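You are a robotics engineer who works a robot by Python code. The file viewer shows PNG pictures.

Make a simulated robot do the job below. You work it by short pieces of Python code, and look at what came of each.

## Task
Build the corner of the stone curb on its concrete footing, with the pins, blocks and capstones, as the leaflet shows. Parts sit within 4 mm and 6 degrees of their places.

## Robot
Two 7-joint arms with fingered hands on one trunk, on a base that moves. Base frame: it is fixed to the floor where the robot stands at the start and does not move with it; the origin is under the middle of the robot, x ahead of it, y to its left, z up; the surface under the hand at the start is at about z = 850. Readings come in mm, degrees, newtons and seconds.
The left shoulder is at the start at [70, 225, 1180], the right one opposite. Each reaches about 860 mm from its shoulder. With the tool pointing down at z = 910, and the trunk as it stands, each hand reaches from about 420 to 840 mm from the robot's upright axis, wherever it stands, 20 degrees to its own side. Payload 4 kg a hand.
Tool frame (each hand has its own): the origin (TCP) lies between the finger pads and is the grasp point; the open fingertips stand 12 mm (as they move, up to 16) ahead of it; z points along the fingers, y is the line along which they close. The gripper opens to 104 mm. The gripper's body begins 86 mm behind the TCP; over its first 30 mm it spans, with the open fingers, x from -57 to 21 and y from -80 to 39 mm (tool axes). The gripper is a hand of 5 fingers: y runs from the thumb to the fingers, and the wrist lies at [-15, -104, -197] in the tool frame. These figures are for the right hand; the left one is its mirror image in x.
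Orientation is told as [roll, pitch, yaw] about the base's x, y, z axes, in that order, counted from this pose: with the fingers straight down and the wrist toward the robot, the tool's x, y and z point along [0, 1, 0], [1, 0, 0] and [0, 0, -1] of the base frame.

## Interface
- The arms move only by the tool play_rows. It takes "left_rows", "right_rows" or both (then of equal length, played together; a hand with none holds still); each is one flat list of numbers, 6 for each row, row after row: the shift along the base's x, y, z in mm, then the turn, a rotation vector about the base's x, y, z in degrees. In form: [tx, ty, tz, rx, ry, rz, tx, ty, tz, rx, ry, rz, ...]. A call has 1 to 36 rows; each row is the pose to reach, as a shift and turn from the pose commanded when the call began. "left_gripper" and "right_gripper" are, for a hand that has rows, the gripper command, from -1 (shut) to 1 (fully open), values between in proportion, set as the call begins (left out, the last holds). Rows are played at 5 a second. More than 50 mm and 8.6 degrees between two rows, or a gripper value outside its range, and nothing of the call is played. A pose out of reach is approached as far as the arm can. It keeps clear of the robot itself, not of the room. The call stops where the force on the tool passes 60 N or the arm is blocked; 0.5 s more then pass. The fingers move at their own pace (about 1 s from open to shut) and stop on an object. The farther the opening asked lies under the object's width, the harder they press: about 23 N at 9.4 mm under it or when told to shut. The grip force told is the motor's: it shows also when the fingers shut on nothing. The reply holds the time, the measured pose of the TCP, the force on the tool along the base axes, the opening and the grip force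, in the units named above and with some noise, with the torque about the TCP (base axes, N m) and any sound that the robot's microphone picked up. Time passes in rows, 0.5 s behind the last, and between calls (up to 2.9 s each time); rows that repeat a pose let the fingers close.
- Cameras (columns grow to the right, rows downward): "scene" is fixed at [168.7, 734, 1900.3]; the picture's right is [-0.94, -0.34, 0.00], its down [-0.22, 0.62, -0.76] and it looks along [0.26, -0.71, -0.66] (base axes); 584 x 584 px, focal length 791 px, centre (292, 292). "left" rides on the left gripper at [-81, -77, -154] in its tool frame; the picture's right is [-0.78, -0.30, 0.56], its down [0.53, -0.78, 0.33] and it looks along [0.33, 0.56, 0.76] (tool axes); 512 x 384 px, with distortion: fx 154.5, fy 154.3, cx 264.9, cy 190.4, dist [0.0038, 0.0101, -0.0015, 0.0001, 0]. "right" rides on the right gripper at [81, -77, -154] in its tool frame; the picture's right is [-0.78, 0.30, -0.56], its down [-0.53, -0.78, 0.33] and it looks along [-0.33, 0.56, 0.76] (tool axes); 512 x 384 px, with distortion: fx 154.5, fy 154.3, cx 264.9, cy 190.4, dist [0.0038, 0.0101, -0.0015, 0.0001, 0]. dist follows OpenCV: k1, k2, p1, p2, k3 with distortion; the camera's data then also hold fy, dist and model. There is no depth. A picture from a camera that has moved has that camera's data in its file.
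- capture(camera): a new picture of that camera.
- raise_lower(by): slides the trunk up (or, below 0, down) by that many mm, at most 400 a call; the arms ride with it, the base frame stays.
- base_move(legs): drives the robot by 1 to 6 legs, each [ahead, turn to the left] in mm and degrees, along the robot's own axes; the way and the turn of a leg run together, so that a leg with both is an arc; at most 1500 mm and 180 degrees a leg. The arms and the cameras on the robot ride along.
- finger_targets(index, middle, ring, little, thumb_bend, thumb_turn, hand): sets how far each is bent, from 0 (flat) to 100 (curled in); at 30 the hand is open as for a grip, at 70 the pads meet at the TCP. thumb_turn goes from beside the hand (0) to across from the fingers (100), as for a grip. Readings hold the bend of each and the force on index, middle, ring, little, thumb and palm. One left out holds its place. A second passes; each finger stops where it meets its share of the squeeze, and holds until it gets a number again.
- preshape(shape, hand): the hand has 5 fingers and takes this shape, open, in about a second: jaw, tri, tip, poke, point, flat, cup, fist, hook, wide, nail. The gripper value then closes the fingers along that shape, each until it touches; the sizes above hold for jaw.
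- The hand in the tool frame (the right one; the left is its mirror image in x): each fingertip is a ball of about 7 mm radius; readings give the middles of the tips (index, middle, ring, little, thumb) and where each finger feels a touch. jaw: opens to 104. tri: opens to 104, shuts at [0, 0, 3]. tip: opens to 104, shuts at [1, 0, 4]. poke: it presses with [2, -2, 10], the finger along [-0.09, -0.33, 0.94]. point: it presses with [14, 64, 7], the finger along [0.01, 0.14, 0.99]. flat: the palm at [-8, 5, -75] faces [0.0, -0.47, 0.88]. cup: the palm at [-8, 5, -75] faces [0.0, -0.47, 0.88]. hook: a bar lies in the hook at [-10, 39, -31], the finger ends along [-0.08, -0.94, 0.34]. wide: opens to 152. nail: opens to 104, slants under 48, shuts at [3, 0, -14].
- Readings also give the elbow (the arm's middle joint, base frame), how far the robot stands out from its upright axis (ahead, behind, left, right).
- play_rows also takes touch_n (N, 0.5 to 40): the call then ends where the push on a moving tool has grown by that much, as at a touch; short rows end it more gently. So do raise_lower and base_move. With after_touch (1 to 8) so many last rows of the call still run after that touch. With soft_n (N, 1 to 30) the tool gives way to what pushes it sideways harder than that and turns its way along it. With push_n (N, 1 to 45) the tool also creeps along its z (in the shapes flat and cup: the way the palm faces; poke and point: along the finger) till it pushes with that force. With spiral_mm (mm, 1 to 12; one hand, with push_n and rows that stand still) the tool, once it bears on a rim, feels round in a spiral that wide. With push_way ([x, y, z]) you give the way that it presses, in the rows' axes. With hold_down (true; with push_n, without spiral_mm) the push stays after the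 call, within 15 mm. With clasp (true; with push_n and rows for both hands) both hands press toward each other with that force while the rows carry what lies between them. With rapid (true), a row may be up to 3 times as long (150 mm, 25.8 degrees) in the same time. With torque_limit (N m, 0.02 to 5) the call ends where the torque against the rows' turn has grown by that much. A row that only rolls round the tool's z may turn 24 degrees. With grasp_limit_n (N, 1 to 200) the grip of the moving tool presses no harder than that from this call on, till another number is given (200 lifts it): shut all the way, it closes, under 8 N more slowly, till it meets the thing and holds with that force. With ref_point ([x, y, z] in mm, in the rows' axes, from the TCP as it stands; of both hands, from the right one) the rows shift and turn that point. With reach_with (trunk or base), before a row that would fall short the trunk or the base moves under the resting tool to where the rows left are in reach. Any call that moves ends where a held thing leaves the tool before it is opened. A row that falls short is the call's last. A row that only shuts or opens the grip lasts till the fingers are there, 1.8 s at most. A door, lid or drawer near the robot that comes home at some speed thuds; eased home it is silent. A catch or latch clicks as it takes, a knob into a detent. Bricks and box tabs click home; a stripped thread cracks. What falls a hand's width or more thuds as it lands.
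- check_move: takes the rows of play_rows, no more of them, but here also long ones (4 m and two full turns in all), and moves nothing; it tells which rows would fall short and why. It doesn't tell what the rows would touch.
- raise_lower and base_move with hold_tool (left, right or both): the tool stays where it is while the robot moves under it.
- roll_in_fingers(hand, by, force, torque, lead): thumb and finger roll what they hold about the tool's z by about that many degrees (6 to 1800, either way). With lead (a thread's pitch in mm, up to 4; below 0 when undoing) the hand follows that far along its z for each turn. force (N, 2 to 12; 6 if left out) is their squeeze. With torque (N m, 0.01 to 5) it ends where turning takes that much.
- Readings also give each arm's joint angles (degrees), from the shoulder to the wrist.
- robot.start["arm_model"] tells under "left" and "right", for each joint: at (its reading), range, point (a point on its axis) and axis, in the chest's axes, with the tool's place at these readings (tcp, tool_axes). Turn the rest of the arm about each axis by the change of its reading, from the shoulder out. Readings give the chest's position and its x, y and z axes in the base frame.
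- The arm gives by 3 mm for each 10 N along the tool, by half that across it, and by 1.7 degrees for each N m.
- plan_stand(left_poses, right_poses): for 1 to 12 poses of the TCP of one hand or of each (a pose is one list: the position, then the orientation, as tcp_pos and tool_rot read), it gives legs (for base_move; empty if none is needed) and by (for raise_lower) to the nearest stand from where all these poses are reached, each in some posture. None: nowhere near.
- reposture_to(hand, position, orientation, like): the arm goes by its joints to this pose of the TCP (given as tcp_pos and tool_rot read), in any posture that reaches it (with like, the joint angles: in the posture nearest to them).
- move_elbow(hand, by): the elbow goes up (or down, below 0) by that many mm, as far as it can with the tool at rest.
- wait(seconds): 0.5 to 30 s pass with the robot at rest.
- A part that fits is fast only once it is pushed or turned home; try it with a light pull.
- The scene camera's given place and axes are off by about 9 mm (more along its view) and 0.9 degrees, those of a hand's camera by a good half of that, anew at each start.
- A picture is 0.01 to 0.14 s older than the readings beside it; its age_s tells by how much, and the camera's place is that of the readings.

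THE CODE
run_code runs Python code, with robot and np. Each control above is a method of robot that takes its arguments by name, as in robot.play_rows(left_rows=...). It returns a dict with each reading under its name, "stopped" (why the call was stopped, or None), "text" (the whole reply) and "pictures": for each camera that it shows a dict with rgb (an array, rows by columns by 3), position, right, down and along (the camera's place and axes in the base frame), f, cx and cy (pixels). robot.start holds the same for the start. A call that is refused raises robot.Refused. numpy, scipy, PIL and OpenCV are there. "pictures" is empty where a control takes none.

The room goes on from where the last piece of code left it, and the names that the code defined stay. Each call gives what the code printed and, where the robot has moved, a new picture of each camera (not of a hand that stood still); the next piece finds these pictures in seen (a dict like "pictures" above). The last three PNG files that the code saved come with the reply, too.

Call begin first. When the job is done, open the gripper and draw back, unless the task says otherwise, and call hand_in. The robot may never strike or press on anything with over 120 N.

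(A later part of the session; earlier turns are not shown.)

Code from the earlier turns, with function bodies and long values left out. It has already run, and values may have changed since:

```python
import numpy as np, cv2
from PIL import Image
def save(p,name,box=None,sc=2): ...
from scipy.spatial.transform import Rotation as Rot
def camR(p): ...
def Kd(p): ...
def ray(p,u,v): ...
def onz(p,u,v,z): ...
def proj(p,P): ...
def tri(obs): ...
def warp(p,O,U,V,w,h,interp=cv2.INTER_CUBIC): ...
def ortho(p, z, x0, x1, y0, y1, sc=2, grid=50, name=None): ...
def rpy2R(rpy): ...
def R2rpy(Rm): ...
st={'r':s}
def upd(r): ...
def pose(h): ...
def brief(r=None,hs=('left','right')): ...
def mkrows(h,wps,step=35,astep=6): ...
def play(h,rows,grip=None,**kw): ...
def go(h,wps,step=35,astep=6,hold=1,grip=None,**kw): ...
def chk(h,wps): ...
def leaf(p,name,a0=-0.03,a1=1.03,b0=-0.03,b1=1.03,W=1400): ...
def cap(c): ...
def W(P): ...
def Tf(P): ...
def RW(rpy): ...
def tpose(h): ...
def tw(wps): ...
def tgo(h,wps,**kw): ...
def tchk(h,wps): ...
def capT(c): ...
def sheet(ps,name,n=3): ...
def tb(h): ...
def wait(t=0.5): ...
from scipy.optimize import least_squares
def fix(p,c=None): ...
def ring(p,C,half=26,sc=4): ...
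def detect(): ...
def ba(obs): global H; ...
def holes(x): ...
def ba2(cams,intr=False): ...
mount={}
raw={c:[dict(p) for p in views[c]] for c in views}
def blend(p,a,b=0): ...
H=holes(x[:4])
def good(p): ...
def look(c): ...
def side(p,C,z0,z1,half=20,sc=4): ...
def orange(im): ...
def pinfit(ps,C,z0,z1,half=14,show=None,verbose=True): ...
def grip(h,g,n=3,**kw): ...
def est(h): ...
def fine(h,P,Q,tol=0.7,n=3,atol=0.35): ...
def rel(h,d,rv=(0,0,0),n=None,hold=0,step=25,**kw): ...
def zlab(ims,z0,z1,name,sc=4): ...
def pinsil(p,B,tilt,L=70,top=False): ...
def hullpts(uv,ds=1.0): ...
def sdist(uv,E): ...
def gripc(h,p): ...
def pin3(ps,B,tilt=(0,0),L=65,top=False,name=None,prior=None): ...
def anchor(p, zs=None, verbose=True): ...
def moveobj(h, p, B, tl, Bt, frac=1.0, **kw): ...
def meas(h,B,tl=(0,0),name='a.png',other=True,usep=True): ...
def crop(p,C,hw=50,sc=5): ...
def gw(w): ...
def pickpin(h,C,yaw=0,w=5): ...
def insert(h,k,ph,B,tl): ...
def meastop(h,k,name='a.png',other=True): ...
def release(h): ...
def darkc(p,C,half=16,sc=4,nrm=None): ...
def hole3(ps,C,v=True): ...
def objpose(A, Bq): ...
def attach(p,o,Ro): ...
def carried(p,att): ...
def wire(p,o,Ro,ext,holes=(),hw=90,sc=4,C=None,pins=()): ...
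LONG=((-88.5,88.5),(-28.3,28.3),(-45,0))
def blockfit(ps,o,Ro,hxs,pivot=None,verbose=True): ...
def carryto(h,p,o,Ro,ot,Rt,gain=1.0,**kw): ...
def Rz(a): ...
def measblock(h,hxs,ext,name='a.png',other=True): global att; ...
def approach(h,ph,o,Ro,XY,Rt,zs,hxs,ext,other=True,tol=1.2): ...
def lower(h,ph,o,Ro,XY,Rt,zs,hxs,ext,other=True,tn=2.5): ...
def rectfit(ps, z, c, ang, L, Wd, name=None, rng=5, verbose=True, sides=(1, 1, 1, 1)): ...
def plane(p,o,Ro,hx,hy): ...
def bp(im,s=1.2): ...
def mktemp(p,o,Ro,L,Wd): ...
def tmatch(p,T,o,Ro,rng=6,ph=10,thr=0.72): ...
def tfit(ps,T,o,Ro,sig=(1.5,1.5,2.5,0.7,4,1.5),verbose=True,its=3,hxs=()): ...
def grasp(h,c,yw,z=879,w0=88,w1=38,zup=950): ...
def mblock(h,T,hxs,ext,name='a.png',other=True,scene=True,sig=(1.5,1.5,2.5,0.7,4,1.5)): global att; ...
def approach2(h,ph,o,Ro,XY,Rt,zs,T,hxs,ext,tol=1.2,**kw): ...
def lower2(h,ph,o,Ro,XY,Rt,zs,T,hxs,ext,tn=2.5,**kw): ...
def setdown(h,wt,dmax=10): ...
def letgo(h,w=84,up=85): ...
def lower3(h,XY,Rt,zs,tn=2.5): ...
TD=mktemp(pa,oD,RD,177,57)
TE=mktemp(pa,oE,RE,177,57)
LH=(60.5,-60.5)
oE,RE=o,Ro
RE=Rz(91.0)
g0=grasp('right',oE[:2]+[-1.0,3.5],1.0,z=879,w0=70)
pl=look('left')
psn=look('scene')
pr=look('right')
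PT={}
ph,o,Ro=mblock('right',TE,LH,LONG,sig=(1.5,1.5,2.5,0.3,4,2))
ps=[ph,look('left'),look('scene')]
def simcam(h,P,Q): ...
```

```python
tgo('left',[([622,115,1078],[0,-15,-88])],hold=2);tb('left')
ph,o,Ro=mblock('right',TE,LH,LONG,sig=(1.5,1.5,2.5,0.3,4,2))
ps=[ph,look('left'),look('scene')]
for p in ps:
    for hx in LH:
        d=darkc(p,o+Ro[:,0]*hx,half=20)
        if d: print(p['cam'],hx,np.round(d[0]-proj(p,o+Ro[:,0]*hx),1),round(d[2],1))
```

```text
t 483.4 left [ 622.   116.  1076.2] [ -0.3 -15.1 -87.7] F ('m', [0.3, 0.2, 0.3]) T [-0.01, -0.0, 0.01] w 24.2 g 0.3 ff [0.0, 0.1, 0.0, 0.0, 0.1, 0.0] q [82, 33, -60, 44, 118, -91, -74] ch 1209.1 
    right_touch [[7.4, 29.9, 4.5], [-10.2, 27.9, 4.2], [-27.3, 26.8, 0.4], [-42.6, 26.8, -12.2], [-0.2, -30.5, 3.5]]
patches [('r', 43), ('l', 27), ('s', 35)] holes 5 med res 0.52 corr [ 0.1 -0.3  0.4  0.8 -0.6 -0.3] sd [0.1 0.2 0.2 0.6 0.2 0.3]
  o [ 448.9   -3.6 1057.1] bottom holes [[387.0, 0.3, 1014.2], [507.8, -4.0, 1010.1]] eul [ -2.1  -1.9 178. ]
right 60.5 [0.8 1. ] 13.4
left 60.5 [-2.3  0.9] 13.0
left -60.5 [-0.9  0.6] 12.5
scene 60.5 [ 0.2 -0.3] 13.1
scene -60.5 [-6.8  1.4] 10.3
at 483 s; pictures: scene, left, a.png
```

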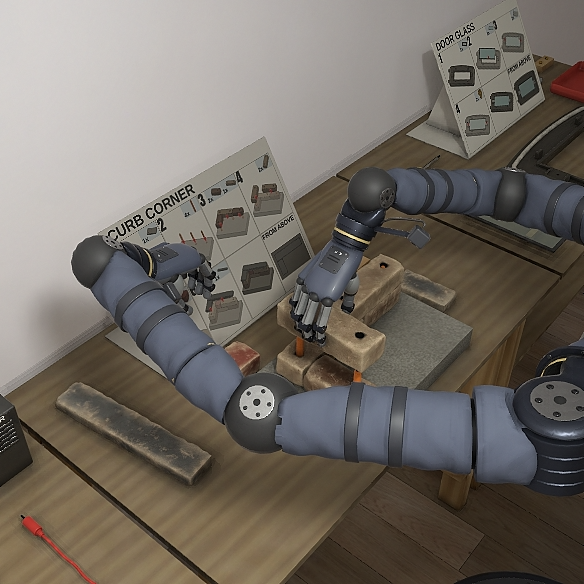

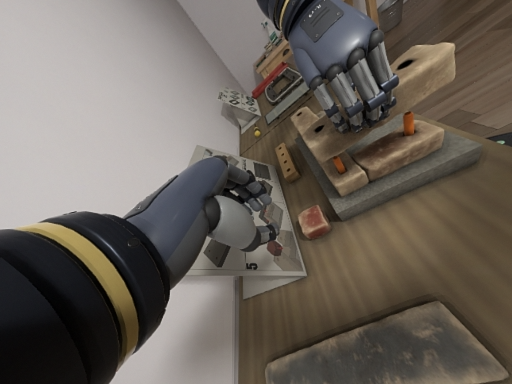

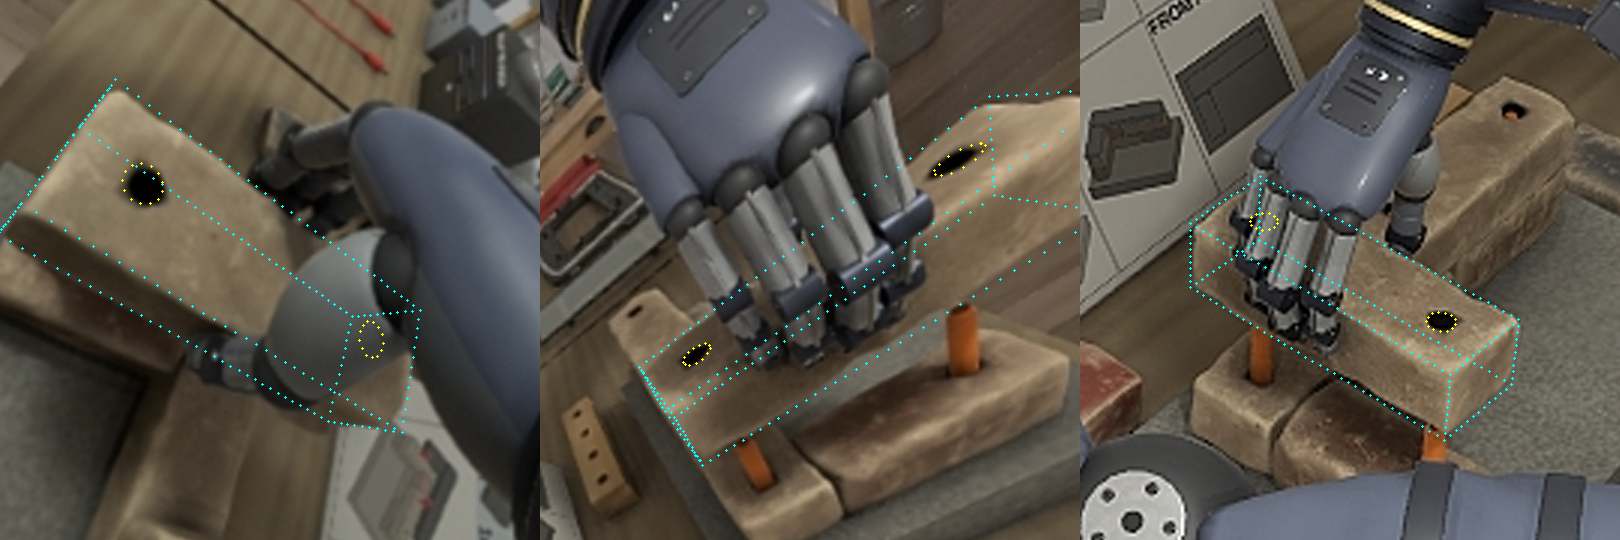

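```python
def tfit(ps,T,o,Ro,sig=(1.5,1.5,2.5,0.7,4,1.5),verbose=True,its=3,hxs=(),cs=0.6):
    o0=np.array(o,float);R00=Ro.copy();n=len(ps);x=np.zeros(6+3*n)
    def P(x): return o0+x[:3],Rot.from_rotvec(np.radians(x[3:6])).as_matrix()@R00
    def sh(p,d): q=dict(p);q['position']=p['position']+d;return q
    for it in range(its):
        o,Ro=P(x);qs=[sh(p,x[6+3*i:9+3*i]) for i,p in enumerate(ps)];ms=[tmatch(p,T,o,Ro,rng=7 if it==0 else 4) for p in qs]
        D=[(i,np.array([m[0] for m in M]),np.array([m[1] for m in M]),np.array([m[2] for m in M])) for i,M in enumerate(ms) if len(M)>3]
        ob=[(i,hx,d[0]) for i,p in enumerate(qs) for hx in hxs for d in[darkc(p,o+Ro[:,0]*hx,half=20)] if d and d[2]>11.8]
        def res(x):
            o,Ro=P(x);out=[]
            for i,X,r_,Wm in D:
                cl=(ps[i]['position']+x[6+3*i:9+3*i]-o)@Ro;rl=r_@Ro;Q=cl-rl*(cl[2]/rl[:,2:3])
                out.append(np.einsum('nij,nj->ni',Wm,(Q-X)[:,:2]).ravel()/1.3)
            out+= [(proj(sh(ps[i],x[6+3*i:9+3*i]),o+Ro[:,0]*hx)-uv)/0.4 for i,hx,uv in ob]
            pri=np.r_[np.r_[x[:3],R00.T@x[3:6]]/sig,x[6:]/(cs if n>1 else 0.01)]
            r=np.concatenate(out) if out else np.zeros(0)
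            return np.r_[np.sign(r)*np.sqrt(np.log1p(r*r)),pri]
        f=least_squares(res,x);x=f.x
    o,Ro=P(x)
    if verbose:
        sd=np.sqrt(np.diag(np.linalg.inv(f.jac.T@f.jac)))
        print('patches',[(p['cam'][0],len(M)) for p,M in zip(ps,ms)],'holes',len(ob),'res',np.round(np.median(np.abs(f.fun)),2),'corr',x[:6],'sd',sd[:6],'cams',x[6:])
    return o,Ro
att=attach(g0,*tfit([g0],TD,oE,RE,sig=(1.5,1.5,0.3,.1,.1,1),hxs=(60.5,)))
ph,o,Ro=mblock('right',TD,LH,LONG,sig=(1.5,1.5,2.5,0.7,4,2))
ph,o,Ro,e=approach2('right',ph,o,Ro,[448.3,-4.8],Rz(179.7),[1041,1034,1029.5],TD,LH,LONG,sig=(1.2,1.2,1.5,0.15,2,1),tol=1.3)
```

```text
patches [('r', 45)] holes 1 res 0.17 corr [-0.1  0.8  0.1  0.   0.  -0.6] sd [0.4 0.2 0.3 0.1 0.1 0.4] cams [ 0. -0. -0.]
patches [('r', 42), ('l', 29), ('s', 35)] holes 4 res 0.27 corr [ 0.4 -1.3 -1.2  0.4  2.1 -0.7] sd [0.4 0.5 0.5 0.5 0.2 0.3] cams [ 0.2 -0.3 -0.2 -0.8  0.5 -0.1  0.6  0.   0.3]
  o [ 448.7   -3.6 1056.9] bottom holes [[386.7, -0.9, 1014.0], [507.6, -4.9, 1009.8]] eul [ -0.8  -2.  178.1]
patches [('r', 42), ('l', 33), ('s', 35)] holes 4 res 0.27 corr [-0.   0.3 -0.1  0.   0.2  0. ] sd [0.4 0.5 0.5 0.1 0.2 0.3] cams [ 0.1  0.1 -0.1 -0.3  0.2 -0.3  0.2 -0.4  0.4]
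  o [ 447.8   -5.2 1039.4] bottom holes [[387.2, -5.2, 994.5], [508.2, -5.2, 994.2]] eul [   0.1   -0.1 -180. ]
patches [('r', 42), ('l', 35), ('s', 34)] holes 4 res 0.23 corr [ 0.1 -0.1  0.5  0.  -0.1  0.2] sd [0.4 0.5 0.5 0.1 0.2 0.3] cams [ 0.4  0.   0.1 -0.4  0.1 -0.2 -0.1 -0.1  0.1]
  o [ 447.7   -5.6 1034.1] bottom holes [[387.7, -5.2, 988.5], [508.7, -6.0, 989.7]] eul [  0.    0.6 179.6]
patches [('r', 42), ('l', 33), ('s', 37)] holes 4 res 0.23 corr [ 0.5  0.3 -0.1  0.  -0.3 -0.1] sd [0.4 0.5 0.5 0.1 0.3 0.3] cams [ 0.3 -0.1 -0.1 -0.7  0.2 -0.1  0.2 -0.2  0.3]
  o [ 447.8   -5.6 1030.6] bottom holes [[387.0, -5.1, 986.0], [508.0, -6.1, 985.2]] eul [  0.1  -0.4 179.6]
err 1.21
at 485 s; pictures: scene, right, a.png
```

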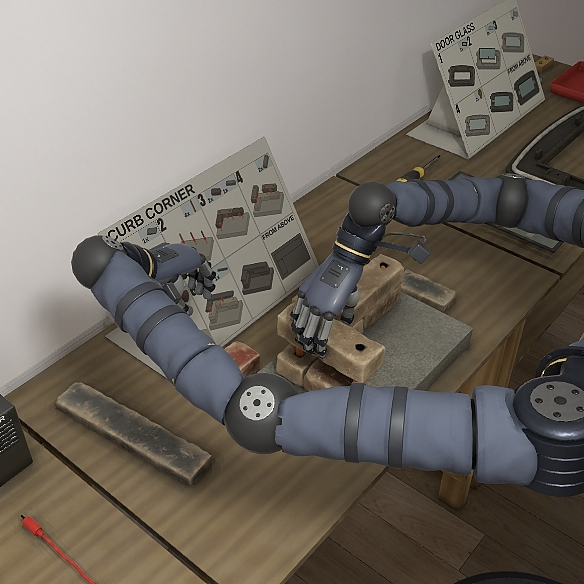

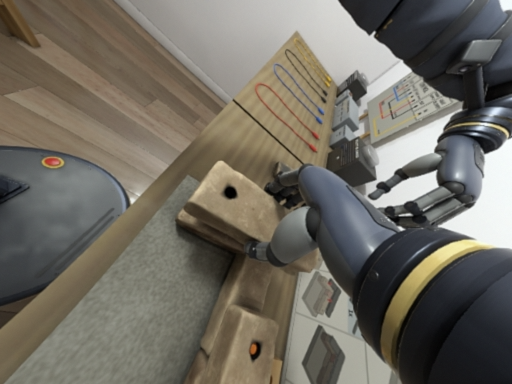

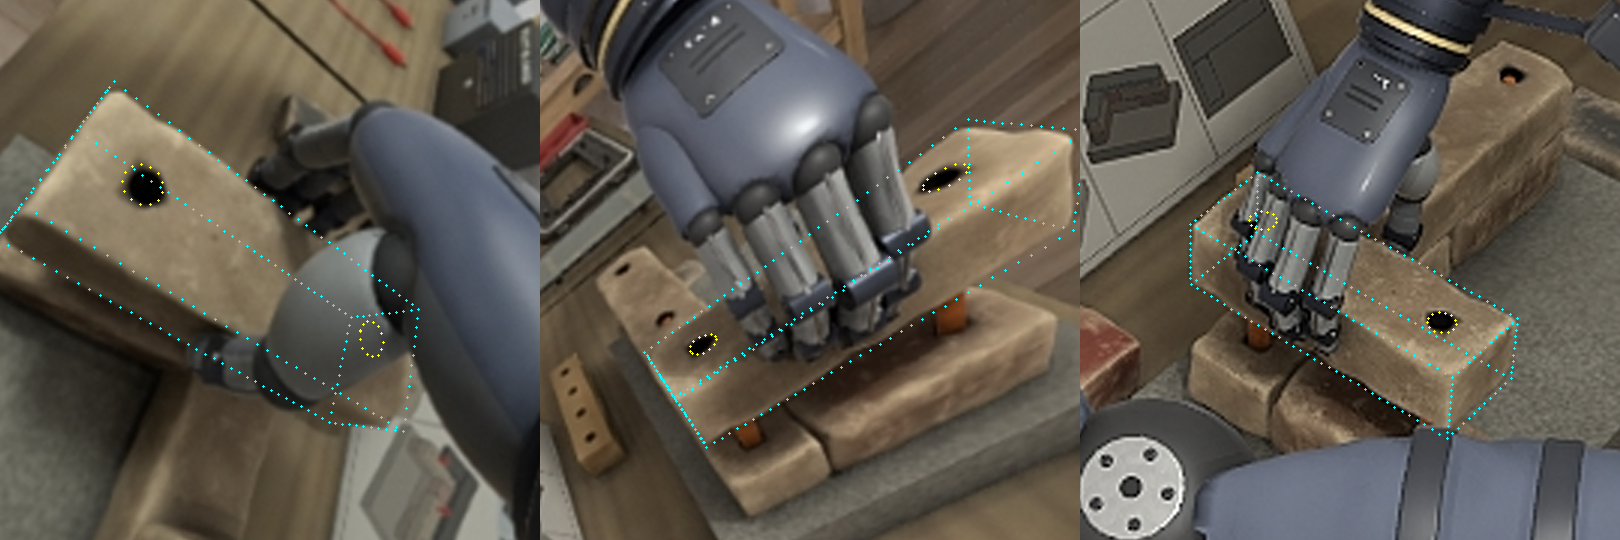

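```python
SG=(1.2,1.2,1.5,0.15,3,1)
r=rel('right',[0.5,0.6,-11],n=7,touch_n=1.5); tb('right')
ph,o,Ro=mblock('right',TD,LH,LONG,sig=SG)
if not r['stopped'] and abs(Ro[2,0])<0.025:
    ph,o,Ro=lower2('right',ph,o,Ro,[448.4,-4.5],Rz(180.1),[1010,999,991],TD,LH,LONG,sig=SG)
```

```text
t 487.0 right [ 445.2   -2.6 1004.6] [-1.4  0.6 91.2] F [  0.6   0.2 -10.5] T [-0.01, 0.05, -0.01] w 46.8 g 21.2 ff [11.3, 5.5, 2.6, 1.6, 21.4, 0.0] q [72, 12, -69, 92, 82, -72, -19] ch 1209.1 
    right_touch [[7.4, 28.4, 3.9], [-10.5, 27.8, 4.0], [-27.5, 27.8, -0.2], [-42.0, 27.5, -11.3], [0.0, -29.4, 2.5]]
patches [('r', 41), ('l', 34), ('s', 36)] holes 4 res 0.23 corr [-0.2 -0.3 -0.2  0.  -0.  -0.3] sd [0.4 0.5 0.5 0.1 0.3 0.3] cams [ 0.2 -0.2 -0.2 -0.7  0.2 -0.   0.6  0.   0.3]
  o [ 449.5   -3.3 1018.5] bottom holes [[388.7, -2.6, 973.9], [509.7, -4.2, 973.1]] eul [  0.   -0.4 179.2]
t 487.9 right [443.3  -4.  994.5] [-1.9  0.7 92.3] F [-0.1  0.8 -9.4] T [0.03, 0.05, 0.01] w 46.8 g 21.8 ff [11.4, 5.6, 2.7, 1.6, 21.4, 0.0] q [72, 13, -70, 92, 82, -71, -20] ch 1209.1 
    right_touch [[7.8, 29.5, 4.8], [-9.6, 27.5, 4.3], [-26.8, 27.2, -0.6], [-42.1, 27.5, -12.2], [0.3, -29.9, 2.9]]
patches [('r', 41), ('l', 33), ('s', 36)] holes 4 res 0.23 corr [-0.1 -0.2  0.2  0.   0.3 -0.1] sd [0.4 0.5 0.5 0.1 0.3 0.3] cams [ 0.4 -0.1 -0.  -0.6  0.4 -0.3  0.2 -0.2  0.3]
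  o [ 447.5   -4.7 1009.9] bottom holes [[386.9, -5.0, 965.0], [507.9, -4.5, 964.8]] eul [   0.1   -0.1 -179.8]
t 488.9 right [445.8  -3.1 983.2] [-2.2  0.3 92. ] F [  0.1  -0.3 -10. ] T [-0.02, 0.03, -0.02] w 46.8 g 21.4 ff [10.5, 6.4, 2.5, 1.3, 20.8, 0.2] q [70, 13, -70, 92, 81, -70, -21] ch 1209.1 
    right_touch [[6.7, 29.3, 4.4], [-10.4, 28.3, 3.9], [-27.1, 27.5, 0.4], [-41.6, 26.0, -12.3], [-0.3, -30.1, 2.9]]
patches [('r', 41), ('l', 35), ('s', 36)] holes 4 res 0.22 corr [-0.6  0.1  0.1  0.  -0.7 -0.2] sd [0.4 0.5 0.5 0.1 0.3 0.3] cams [ 0.2 -0.1 -0.  -0.5  0.3 -0.3  0.4 -0.2  0.3]
  o [449.5  -4.3 998.7] bottom holes [[389.6, -3.8, 952.9], [510.6, -4.4, 954.6]] eul [ -0.3   0.8 179.7]
t 489.7 right [442.9  -5.6 976.7] [-1.2  0.9 92.7] F [  0.2  -0.  -11.6] T [-0.0, 0.04, 0.0] w 46.8 g 21.6 ff [10.7, 6.3, 2.5, 1.6, 20.9, 0.0] q [70, 13, -70, 91, 82, -70, -22] ch 1209.1 
    right_touch [[5.9, 28.6, 4.4], [-11.0, 28.3, 4.4], [-27.8, 26.7, 0.0], [-41.9, 25.4, -11.8], [0.2, -30.2, 2.4]]
patches [('r', 41), ('l', 35), ('s', 36)] holes 3 res 0.26 corr [ 0.6  0.4 -0.5  0.   0.2 -0.2] sd [0.4 0.5 0.5 0.1 0.3 0.3] cams [ 0.3  0.1 -0.  -0.6  0.2 -0.3  0.2 -0.4  0.4]
  o [448.   -5.6 991.6] bottom holes [[387.3, -6.0, 946.9], [508.3, -5.7, 946.2]] eul [   0.3   -0.3 -179.9]
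at 490 s; pictures: scene, right, a.png
```

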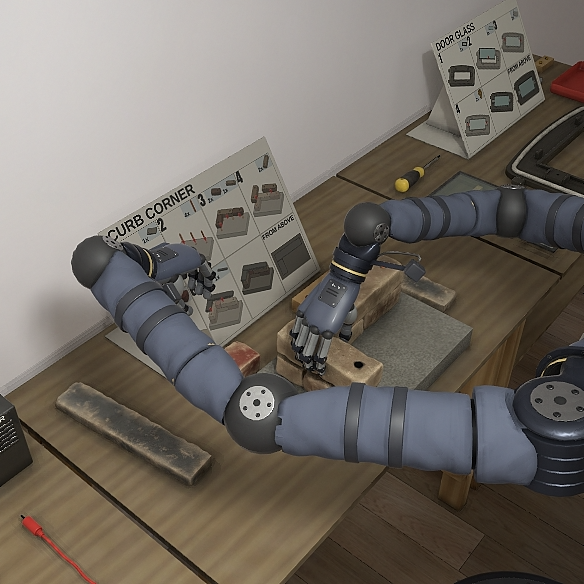

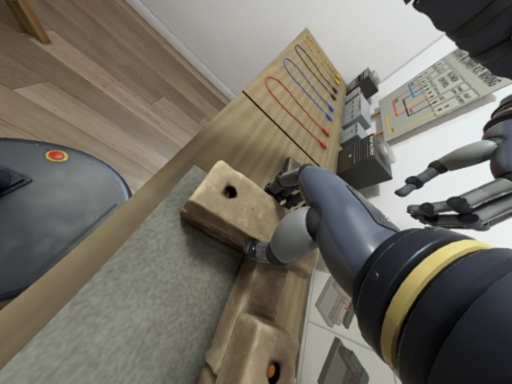

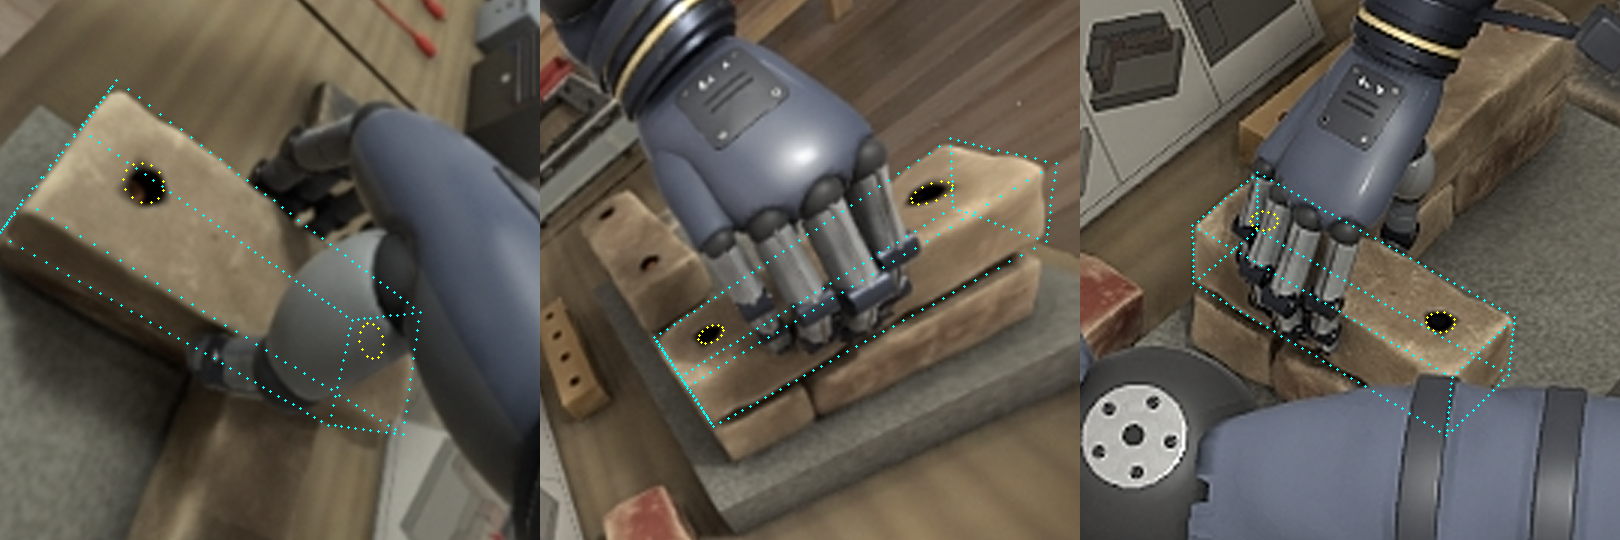

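```python
rel('right',[0.3,1.3,-1],hold=1)
if setdown('right',10.2):
    letgo('right',up=60)
    tgo('right',[([480,-120,1070],[0,0,45]),([530,-230,1060],[0,0,15])],hold=2)
    tgo('left',[([600,90,1050],[0,0,-40])],hold=2); pl=look('left')
    tgo('left',[([660,110,990],[0,0,0])],hold=2); pl2=look('left');tb('left')
    pr=look('right');psn=look('scene')
    ims=[ortho(p,985,340,560,-140,60,sc=2.5,grid=20) for p in(pl,pr,psn)];Image.fromarray(np.hstack(ims)).save('b.png')
    o,Ro=tfit([pl,pr,psn],TD,[448.4,-4.5,984.5],Rz(180.15),sig=(3,3,1,.1,.3,3));print(o,Rot.from_matrix(Ro).as_euler('xyz',degrees=True))
    ims=[ortho(p,894.5,560,680,-30,100,sc=4,grid=20) for p in(pl,pl2)];Image.fromarray(np.hstack(ims)).save('c.png')
```

```text
STOPPED stopped in row 9 (right hand): the force on the tool changed by as much as was asked; the commanded pose now lies on the row's line, as far along as the tool got
t 493.1 right [441.9  -5.5 970. ] [-1.3  0.9 92.7] F ('m', [-0.9, 0.5, -8.6]) T [0.0, 0.02, -0.02] w 46.9 g 21.8 ff [11.1, 6.2, 2.7, 2.2, 22.4, 0.1] q [69, 13, -71, 91, 81, -70, -22] ch 1210.0 
    right_touch [[5.9, 29.5, 4.6], [-10.0, 29.2, 3.7], [-27.0, 26.7, 0.3], [-42.1, 26.3, -11.5], [-0.2, -30.2, 3.5]]
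t 493.9 right [441.8  -5.2 969.8] [-1.2  0.9 92.6] F ('m', [1.0, -0.4, -6.4]) T [0.03, 0.0, 0.0] w 46.9 g 21.8 ff [11.0, 6.2, 2.7, 2.4, 22.6, 0.0] q [69, 13, -71, 91, 81, -70, -22] ch 1210.0 
    right_touch [[6.1, 29.5, 4.3], [-10.5, 27.8, 3.6], [-26.4, 27.0, -0.2], [-41.9, 25.5, -12.6], [-0.6, -29.4, 2.5]]
t 494.8 right [441.8  -5.3 969.6] [-1.4  0.9 92.8] F ('m', [0.6, 0.8, -3.3]) T [0.02, -0.02, -0.05] w 46.9 g 22.1 ff [11.4, 6.5, 2.8, 2.5, 22.4, 0.0] q [69, 13, -71, 91, 81, -70, -22] ch 1210.0 
    right_touch [[6.3, 30.0, 4.2], [-11.3, 28.5, 4.2], [-27.1, 27.7, -0.6], [-42.4, 26.3, -12.4], [-0.5, -29.8, 2.8]]
t 495.7 right [443.3  -4.2 969.7] [-1.5  0.8 92.6] F ('m', [1.2, 1.4, 1.7]) T [0.01, -0.03, -0.07] w 46.9 g 22.3 ff [11.6, 6.8, 2.9, 2.4, 22.5, 0.0] q [69, 13, -71, 91, 81, -70, -22] ch 1210.0 
    right_touch [[6.0, 29.0, 4.1], [-10.3, 28.6, 2.6], [-27.2, 26.7, -0.1], [-41.6, 25.6, -11.9], [0.0, -30.5, 2.5]]
t 503.0 right [ 444.1   -5.8 1024.8] [-1.3  0.8 92.5] F [ 0.1 -0.2 -0.2] T [0.0, 0.0, 0.03] w 85.2 g 0.1 ff [0.1, 0.1, 0.1, 0.0, 0.0, 0.0] q [74, 12, -67, 91, 84, -74, -20] ch 1209.9 
t 511.3 left [659.7 109.6 989.1] [0.3 0.3 0.2] F ('m', [0.2, 0.3, -0.1]) T [-0.03, -0.01, 0.0] w 24.2 g 0.0 ff [0.1, 0.1, 0.1, 0.0, 0.0, 0.0] q [81, 39, -80, 80, 57, -66, 46] ch 1209.1 
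patches [('l', 39), ('r', 34), ('s', 70)] holes 0 res 0.32 corr [-1.4  0.6  0.6 -0.  -0.3  0.6] sd [0.4 0.5 0.6 0.1 0.2 0.3] cams [ 0.1 -0.  -0.2 -0.1  0.1 -0.1  0.1 -0.1  0.1]
[447.   -3.9 985.1] [   0.     0.3 -179.3]
at 511 s; pictures: scene, right, left, b.png, c.png
```

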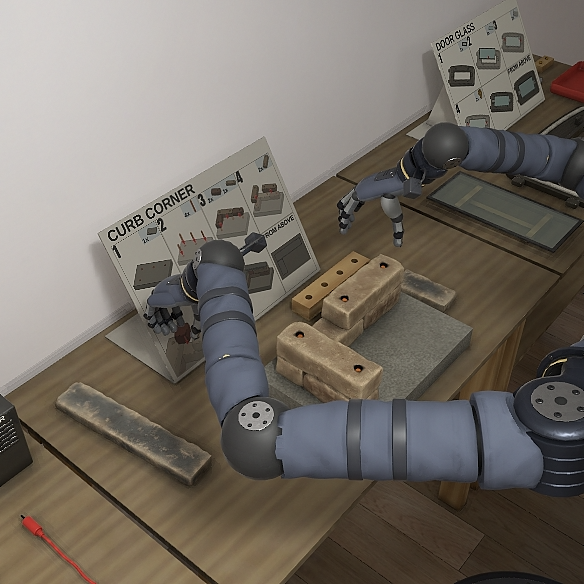

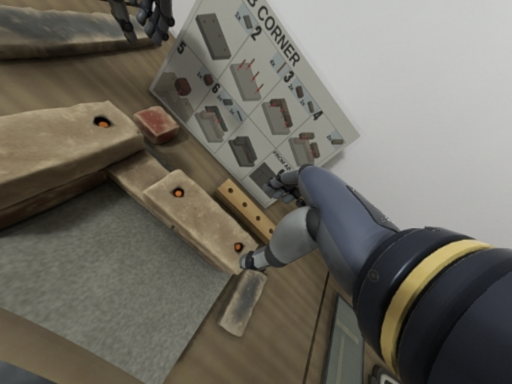

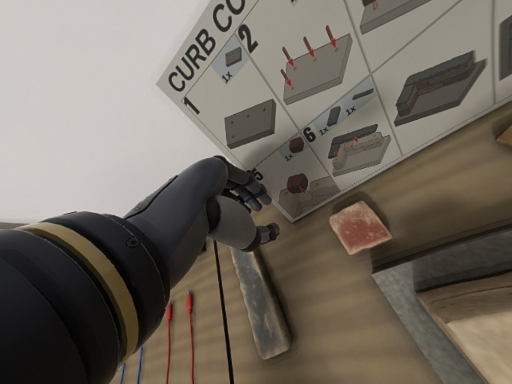

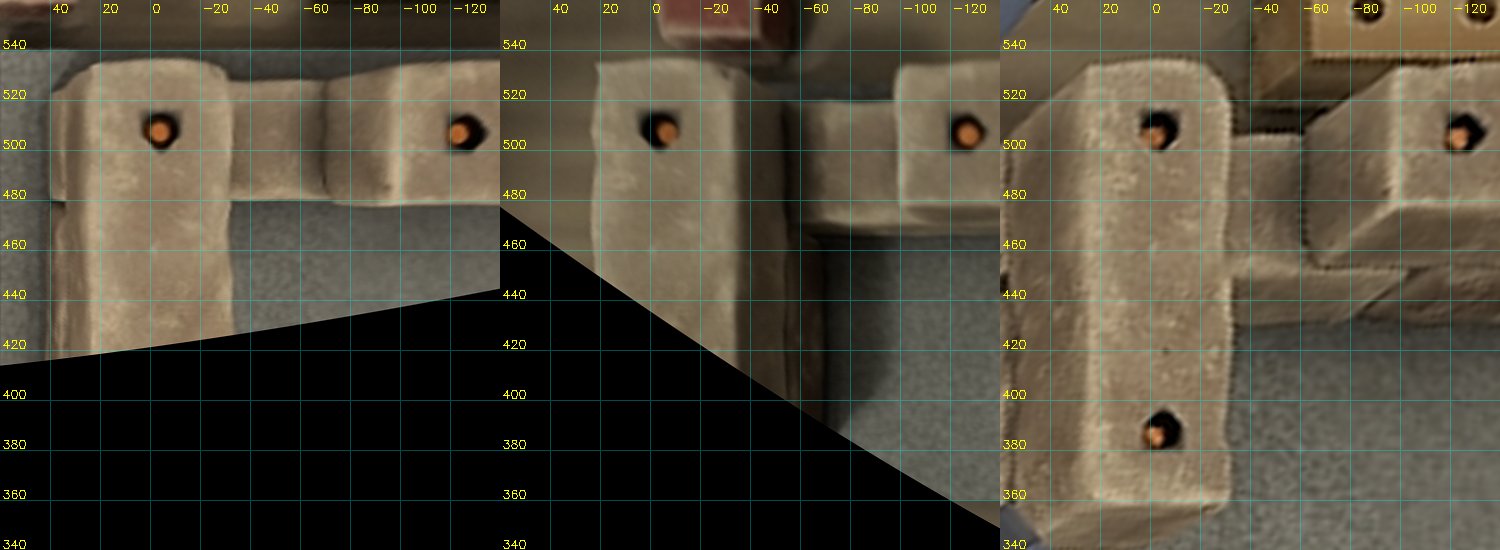

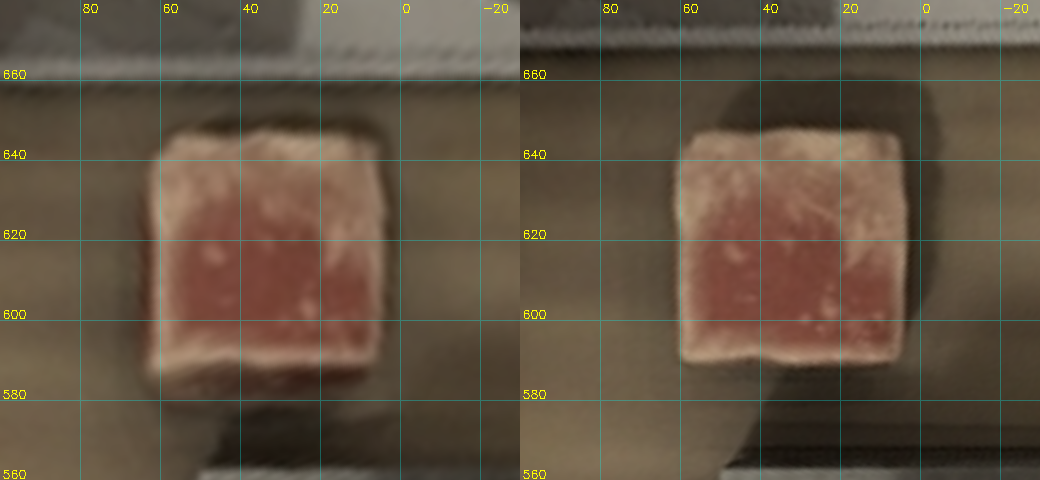

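```python
tb('left');tb('right')
rR,i3=rectfit([pl2],894.5,[618.5,32.5],0,57,57,name='a.png')
oR=np.array([rR[0],rR[1],894.5]);RR=Rz(rR[2]);TR=mktemp(pl2,oR,RR,57,57)
print(tfit([pl,pl2],TR,oR,RR,sig=(3,3,2,.1,.1,2))[0])
tgo('left',[([630,90,1010],[0,0,-45]),([618.5,32.5,1010],[0,0,-90+rR[2]])]);
upd(robot.preshape(shape='tri',hand='left'));tb('left')
tgo('right',[([586,-300,1050],[0,0,72])],grip=gw(25),hold=1);tb('right')
g0=grasp('left',oR[:2],-90+rR[2],z=880,w0=82,w1=42)
print(st['r']['left_fingertips'])
```

```text
t 511.3 left [659.7 109.6 989.1] [0.3 0.3 0.2] F ('m', [0.2, 0.3, -0.1]) T [-0.03, -0.01, 0.0] w 24.2 g 0.0 ff [0.1, 0.1, 0.1, 0.0, 0.0, 0.0] q [81, 39, -80, 80, 57, -66, 46] ch 1209.1 
t 511.3 right [ 528.2 -227.4 1059.7] [-0.3 -0.2 15.3] F ('m', [0.4, -0.5, 0.1]) T [0.01, 0.04, -0.06] w 85.2 g 0.1 ff [0.0, 0.1, 0.0, 0.1, 0.1, 0.1] q [76, 40, -64, 110, 57, -85, 48] ch 1209.1 
rect [618.5, 32.3, 0.2, 57.5, 56.8] n [22, 22, 22, 22]
patches [('l', 30), ('l', 30)] holes 0 res 0.07 corr [-0.1  0.1 -0.2  0.   0.   0.1] sd [0.6 0.5 1.3 0.1 0.1 0.6] cams [ 0.1 -0.1  0.1 -0.1  0.1 -0.1]
[618.4  32.4 894.3]
t 516.0 left [ 617.9   32.1 1011.8] [ -0.   -0.2 -89.6] F [ 0.9 -0.2  0.2] T [0.03, 0.01, -0.02] w 101.3 g 0.1 ff [0.1, 0.1, 0.0, 0.0, 0.1, 0.0] q [81, 26, -69, 53, 107, -82, -65] ch 1210.0 
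t 518.4 right [ 587.2 -298.2 1050.6] [ 0.2  0.1 71.8] F [-0.2 -0.1 -0.2] T [0.02, -0.03, 0.05] w 25.3 g 0.2 ff [0.0, 0.0, 0.0, 0.0, 0.0, 0.0] q [75, 38, -56, 74, 96, -82, -41] ch 1210.0 
t 523.1 left [618.6  31.6 881.1] [ -0.3   0.1 -90.2] F [-0.1  0.2  0. ] T [0.0, 0.0, -0.01] w 81.3 g 0.2 ff [0.0, 0.1, 0.0, 0.0, 0.0, 0.0] q [71, 23, -71, 45, 106, -74, -76] ch 1209.9 
fine left 0 err [0.5, 0.4, -1.1] [-0.1, -0.3, 0.4]
t 525.3 left [618.7  31.9 881.2] [ -0.4   0.1 -90.1] F ('m', [0.2, 0.4, -0.1]) T [0.05, -0.02, -0.01] w 49.4 g 17.4 ff [8.8, 8.6, 0.0, 0.0, 18.0, 0.1] q [71, 23, -71, 45, 106, -74, -76] ch 1209.9 
    left_touch [[-8.9, 28.6, 4.5], [8.6, 29.8, 4.0], None, None, [-0.2, -29.6, 2.9]]
[[-8.4, 32.8, 4.1], [9.6, 31.7, 3.7], [25.4, -5.1, -65.9], [37.1, -5.8, -69.6], [-0.1, -34.0, 2.4]]
at 525 s; pictures: scene, right, left, a.png
```

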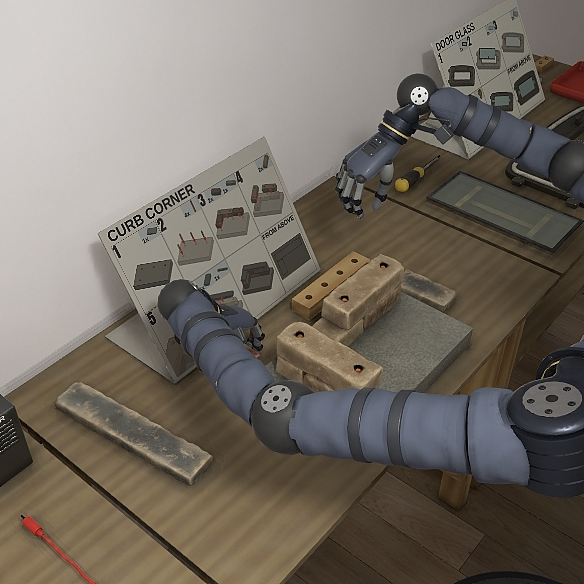

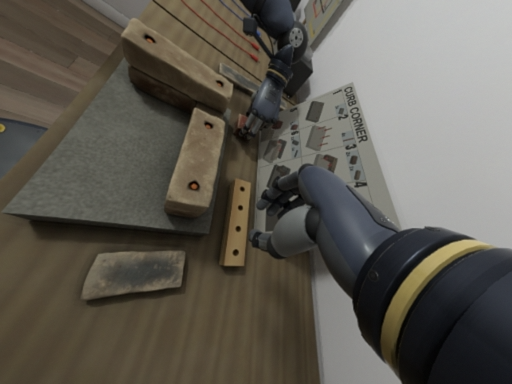

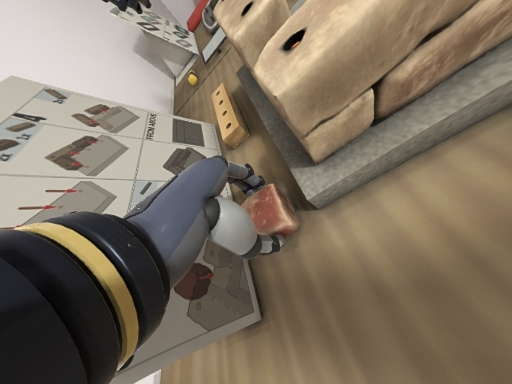

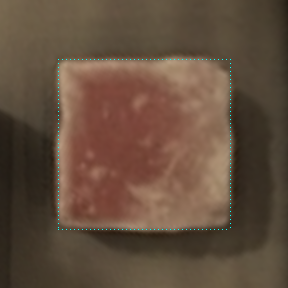

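```python
o,Ro=tfit([g0],TR,oR,RR,sig=(1.5,1.5,0.3,.1,.1,1));att=attach(g0,o,Ro);print(att[0])
rel('left',[0,0,25],n=4,hold=1); tb('left')
tgo('left',[([618,32,1040],None),([540,-30,1040],[0,0,-30]),([508.5,-64.5,1040],[0,0,0]),([508.5,-64.5,1026],[0,0,0])],step=25,hold=1);tb('left')
FIL=((-28.5,28.5),(-28.5,28.5),(-45,0))
ph,o,Ro=mblock('left',TR,(),FIL,sig=(1.2,1.2,1.5,1,1,1.5))
```

```text
patches [('l', 23)] holes 0 res 0.14 corr [ 0.6  0.8 -0.   0.  -0.   0. ] sd [0.3 0.3 0.3 0.1 0.1 0.8] cams [-0. -0.  0.]
[  1.   -0.9 -13.3]
t 526.6 left [618.7  32.7 905.3] [ -0.4   0.1 -90.1] F [ 0.5  0.1 -3.5] T [-0.01, -0.0, -0.01] w 49.3 g 18.6 ff [9.0, 8.7, 0.1, 0.0, 17.6, 0.0] q [72, 24, -70, 48, 105, -76, -74] ch 1209.8 
    left_touch [[-8.9, 29.0, 3.9], [8.8, 28.7, 4.4], None, None, [0.4, -30.2, 3.4]]
t 531.6 left [ 509.2  -63.8 1024.8] [0.2 0.2 0.2] F [ 0.6 -0.2 -3.2] T [0.0, -0.01, 0.0] w 49.6 g 18.5 ff [9.0, 8.5, 0.1, 0.0, 17.7, 0.0] q [87, 28, -83, 110, 53, -90, 80] ch 1202.7 
    left_touch [[-9.2, 29.0, 4.7], [8.9, 29.2, 4.2], None, None, [0.4, -30.2, 2.6]]
patches [('l', 18), ('r', 16), ('s', 2)] holes 0 res 0.2 corr [-0.1 -0.4  0.1  0.3 -0.1  0.5] sd [0.5 0.7 0.8 0.9 0.9 1. ] cams [-0.2  0.1  0.   0.2 -0.  -0.   0.   0.   0. ]
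  o [ 507.8  -62.7 1037.9] bottom holes [] eul [ 0.  -0.9 91. ]
at 532 s; pictures: scene, left, a.png
```

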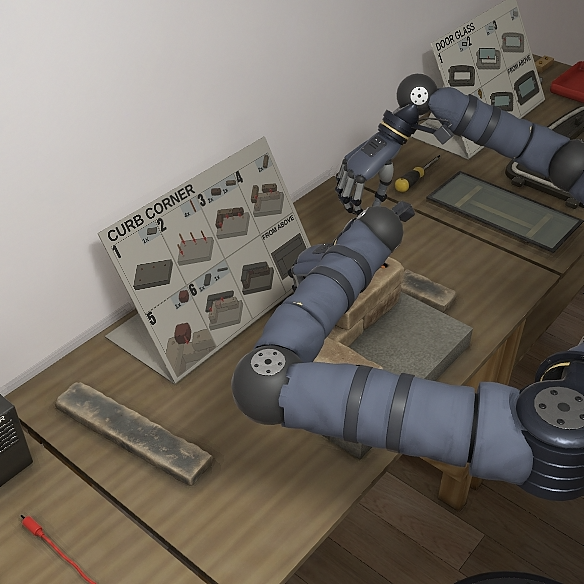

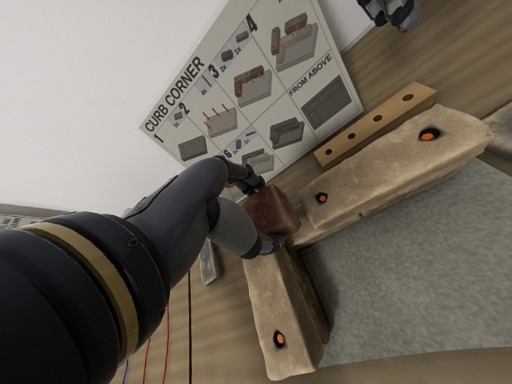

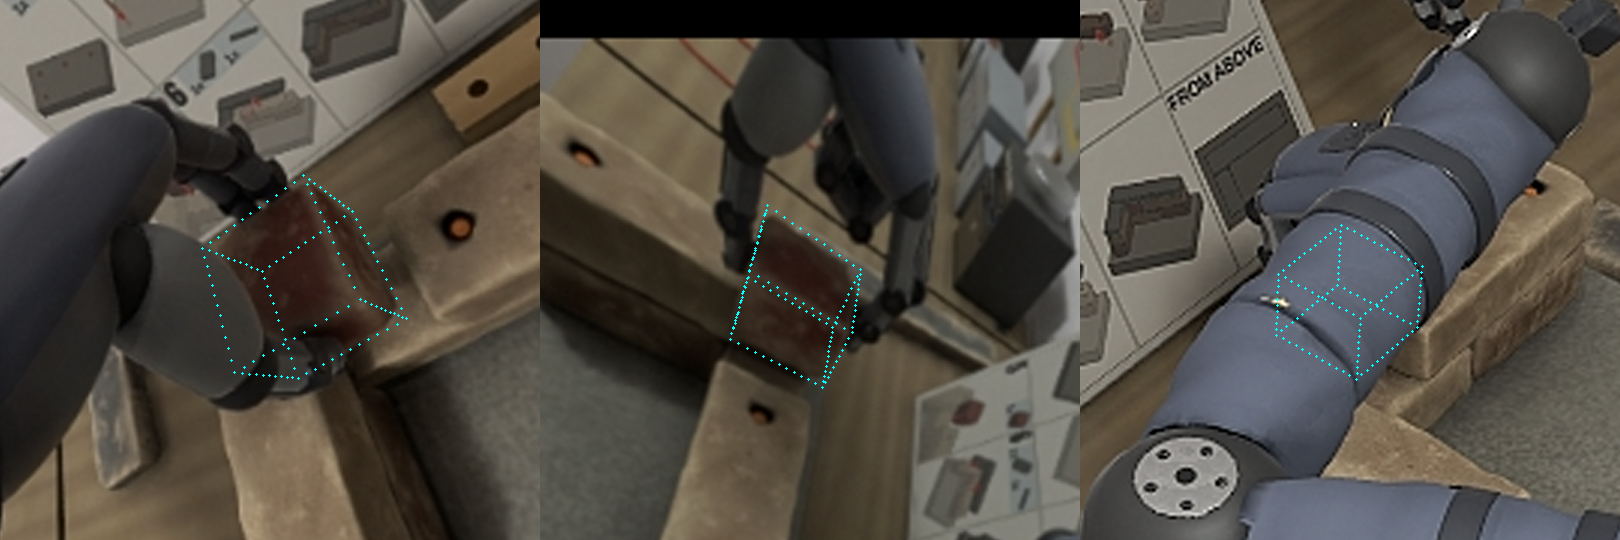

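```python
ok=lower3('left',[508.5,-64.7],Rz(90.15),[1034,1025,1010,998,990],tn=2.0)
if ok:
    rel('left',[0,0,-9],n=7,touch_n=2.5,hold=1);wait();tb('left')
    for i in range(3):
        if st['r']['left_mean force'][2]>-0.8: break
        rel('left',[0,0,-1.2],n=1,hold=3);tb('left')
    o,Ro=carried(look('left'),att);print(o)
    if o[2]<987:
        letgo('left',w=78,up=55)
        tgo('left',[([580,30,1060],[0,0,0])],hold=2)
        pl=look('left');pr=look('right');psn=look('scene')
        o,Ro=tfit([pl,pr],TR,[508.5,-64.5,984.5],Rz(90.15),sig=(3,3,1,.3,.3,3));print(o,Rot.from_matrix(Ro).as_euler('xyz',degrees=True))
        ortho(pl,984.7,440,560,-200,60,sc=4,grid=20,name='b.png')
```

```text
t 532.5 left [ 508.6  -65.  1020.9] [-0.6  0.4 -0.8] F [ 0.  -1.2 -3.2] T [0.02, 0.04, 0.0] w 49.6 g 17.9 ff [9.0, 8.6, 0.0, 0.0, 17.6, 0.0] q [87, 28, -83, 110, 53, -89, 80] ch 1202.7 
    left_touch [[-9.2, 29.1, 4.7], [9.1, 28.8, 4.1], None, None, [0.5, -29.8, 2.8]]
t 533.5 left [ 508.9  -66.2 1012.3] [-0.9 -0.2 -0.9] F [ 0.2  0.2 -3.3] T [-0.01, 0.02, -0.02] w 49.6 g 18.0 ff [8.9, 8.6, 0.1, 0.1, 17.6, 0.1] q [86, 28, -84, 110, 51, -88, 80] ch 1202.7 
    left_touch [[-9.2, 28.8, 3.9], [9.2, 28.9, 3.4], None, None, [-0.2, -29.4, 2.8]]
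t 534.9 left [509.4 -64.6 996.3] [-0.5  0.3 -0.3] F [ 0.2  0.3 -3.3] T [-0.03, 0.01, 0.02] w 49.6 g 17.8 ff [9.0, 8.6, 0.0, 0.0, 17.6, 0.1] q [84, 28, -85, 110, 50, -88, 81] ch 1202.7 
    left_touch [[-9.0, 28.4, 4.3], [9.1, 29.2, 4.6], None, None, [-0.5, -30.1, 2.8]]
t 535.9 left [509.4 -65.1 985.6] [-0.9  0.  -0.8] F [ 0.9 -0.2 -3.4] T [-0.02, 0.0, 0.0] w 49.6 g 18.3 ff [9.0, 8.6, 0.1, 0.0, 17.7, 0.1] q [83, 29, -85, 110, 48, -86, 81] ch 1202.7 
    left_touch [[-9.4, 28.8, 3.7], [8.9, 28.9, 4.1], None, None, [0.1, -30.0, 2.1]]
t 536.9 left [508.7 -67.1 975.8] [-0.4  0.2 -0.8] F [ 0.4 -0.2 -4.4] T [-0.0, -0.02, -0.03] w 49.6 g 17.9 ff [8.9, 8.6, 0.0, 0.1, 17.6, 0.0] q [82, 28, -86, 110, 47, -86, 81] ch 1202.7 
    left_touch [[-9.1, 28.5, 3.7], [9.6, 29.6, 4.0], None, None, [-0.2, -30.0, 3.6]]
at [508.2 -65.8 990.5]
STOPPED stopped in row 6 (left hand): the force on the tool changed by as much as was asked; the commanded pose now lies on the row's line, as far along as the tool got
t 539.2 left [508.7 -66.3 973.3] [-0.4  0.2 -0.8] F ('m', [-0.2, 0.2, -1.7]) T [0.03, -0.03, 0.01] w 49.7 g 18.6 ff [8.6, 8.8, 0.0, 0.0, 17.7, 0.0] q [82, 28, -86, 110, 47, -86, 81] ch 1201.7 
    left_touch [[-9.1, 29.2, 4.1], [9.4, 29.5, 3.6], None, None, [0.6, -29.5, 3.0]]
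t 540.1 left [508.4 -65.9 973. ] [-0.4  0.1 -0.8] F ('m', [0.4, -1.1, -0.6]) T [-0.0, -0.09, 0.01] w 49.5 g 17.7 ff [9.1, 9.2, 0.1, 0.1, 17.3, 0.0] q [81, 28, -86, 110, 46, -86, 81] ch 1201.7 
    left_touch [[-8.8, 29.3, 4.1], [8.1, 28.1, 3.9], None, None, [0.9, -30.4, 2.5]]
[507.9 -64.7 985.6]
t 545.4 left [ 508.3  -66.6 1028.1] [-0.4  0.2 -0.8] F [ 0.5 -0.4 -0.3] T [-0.0, 0.01, -0.01] w 78.4 g 0.0 ff [0.0, 0.1, 0.0, 0.0, 0.0, 0.0] q [86, 28, -81, 110, 53, -91, 79] ch 1201.7 
patches [('l', 30), ('r', 30)] holes 0 res 0.19 corr [ 0.6  0.4  0.1 -0.1 -0.  -1.1] sd [0.5 0.6 0.7 0.3 0.3 0.7] cams [ 0.   0.2  0.1 -0.  -0.2 -0.1]
[509.1 -64.1 984.6] [-0.   0.1 89.1]
at 547 s; pictures: scene, left, b.png
```

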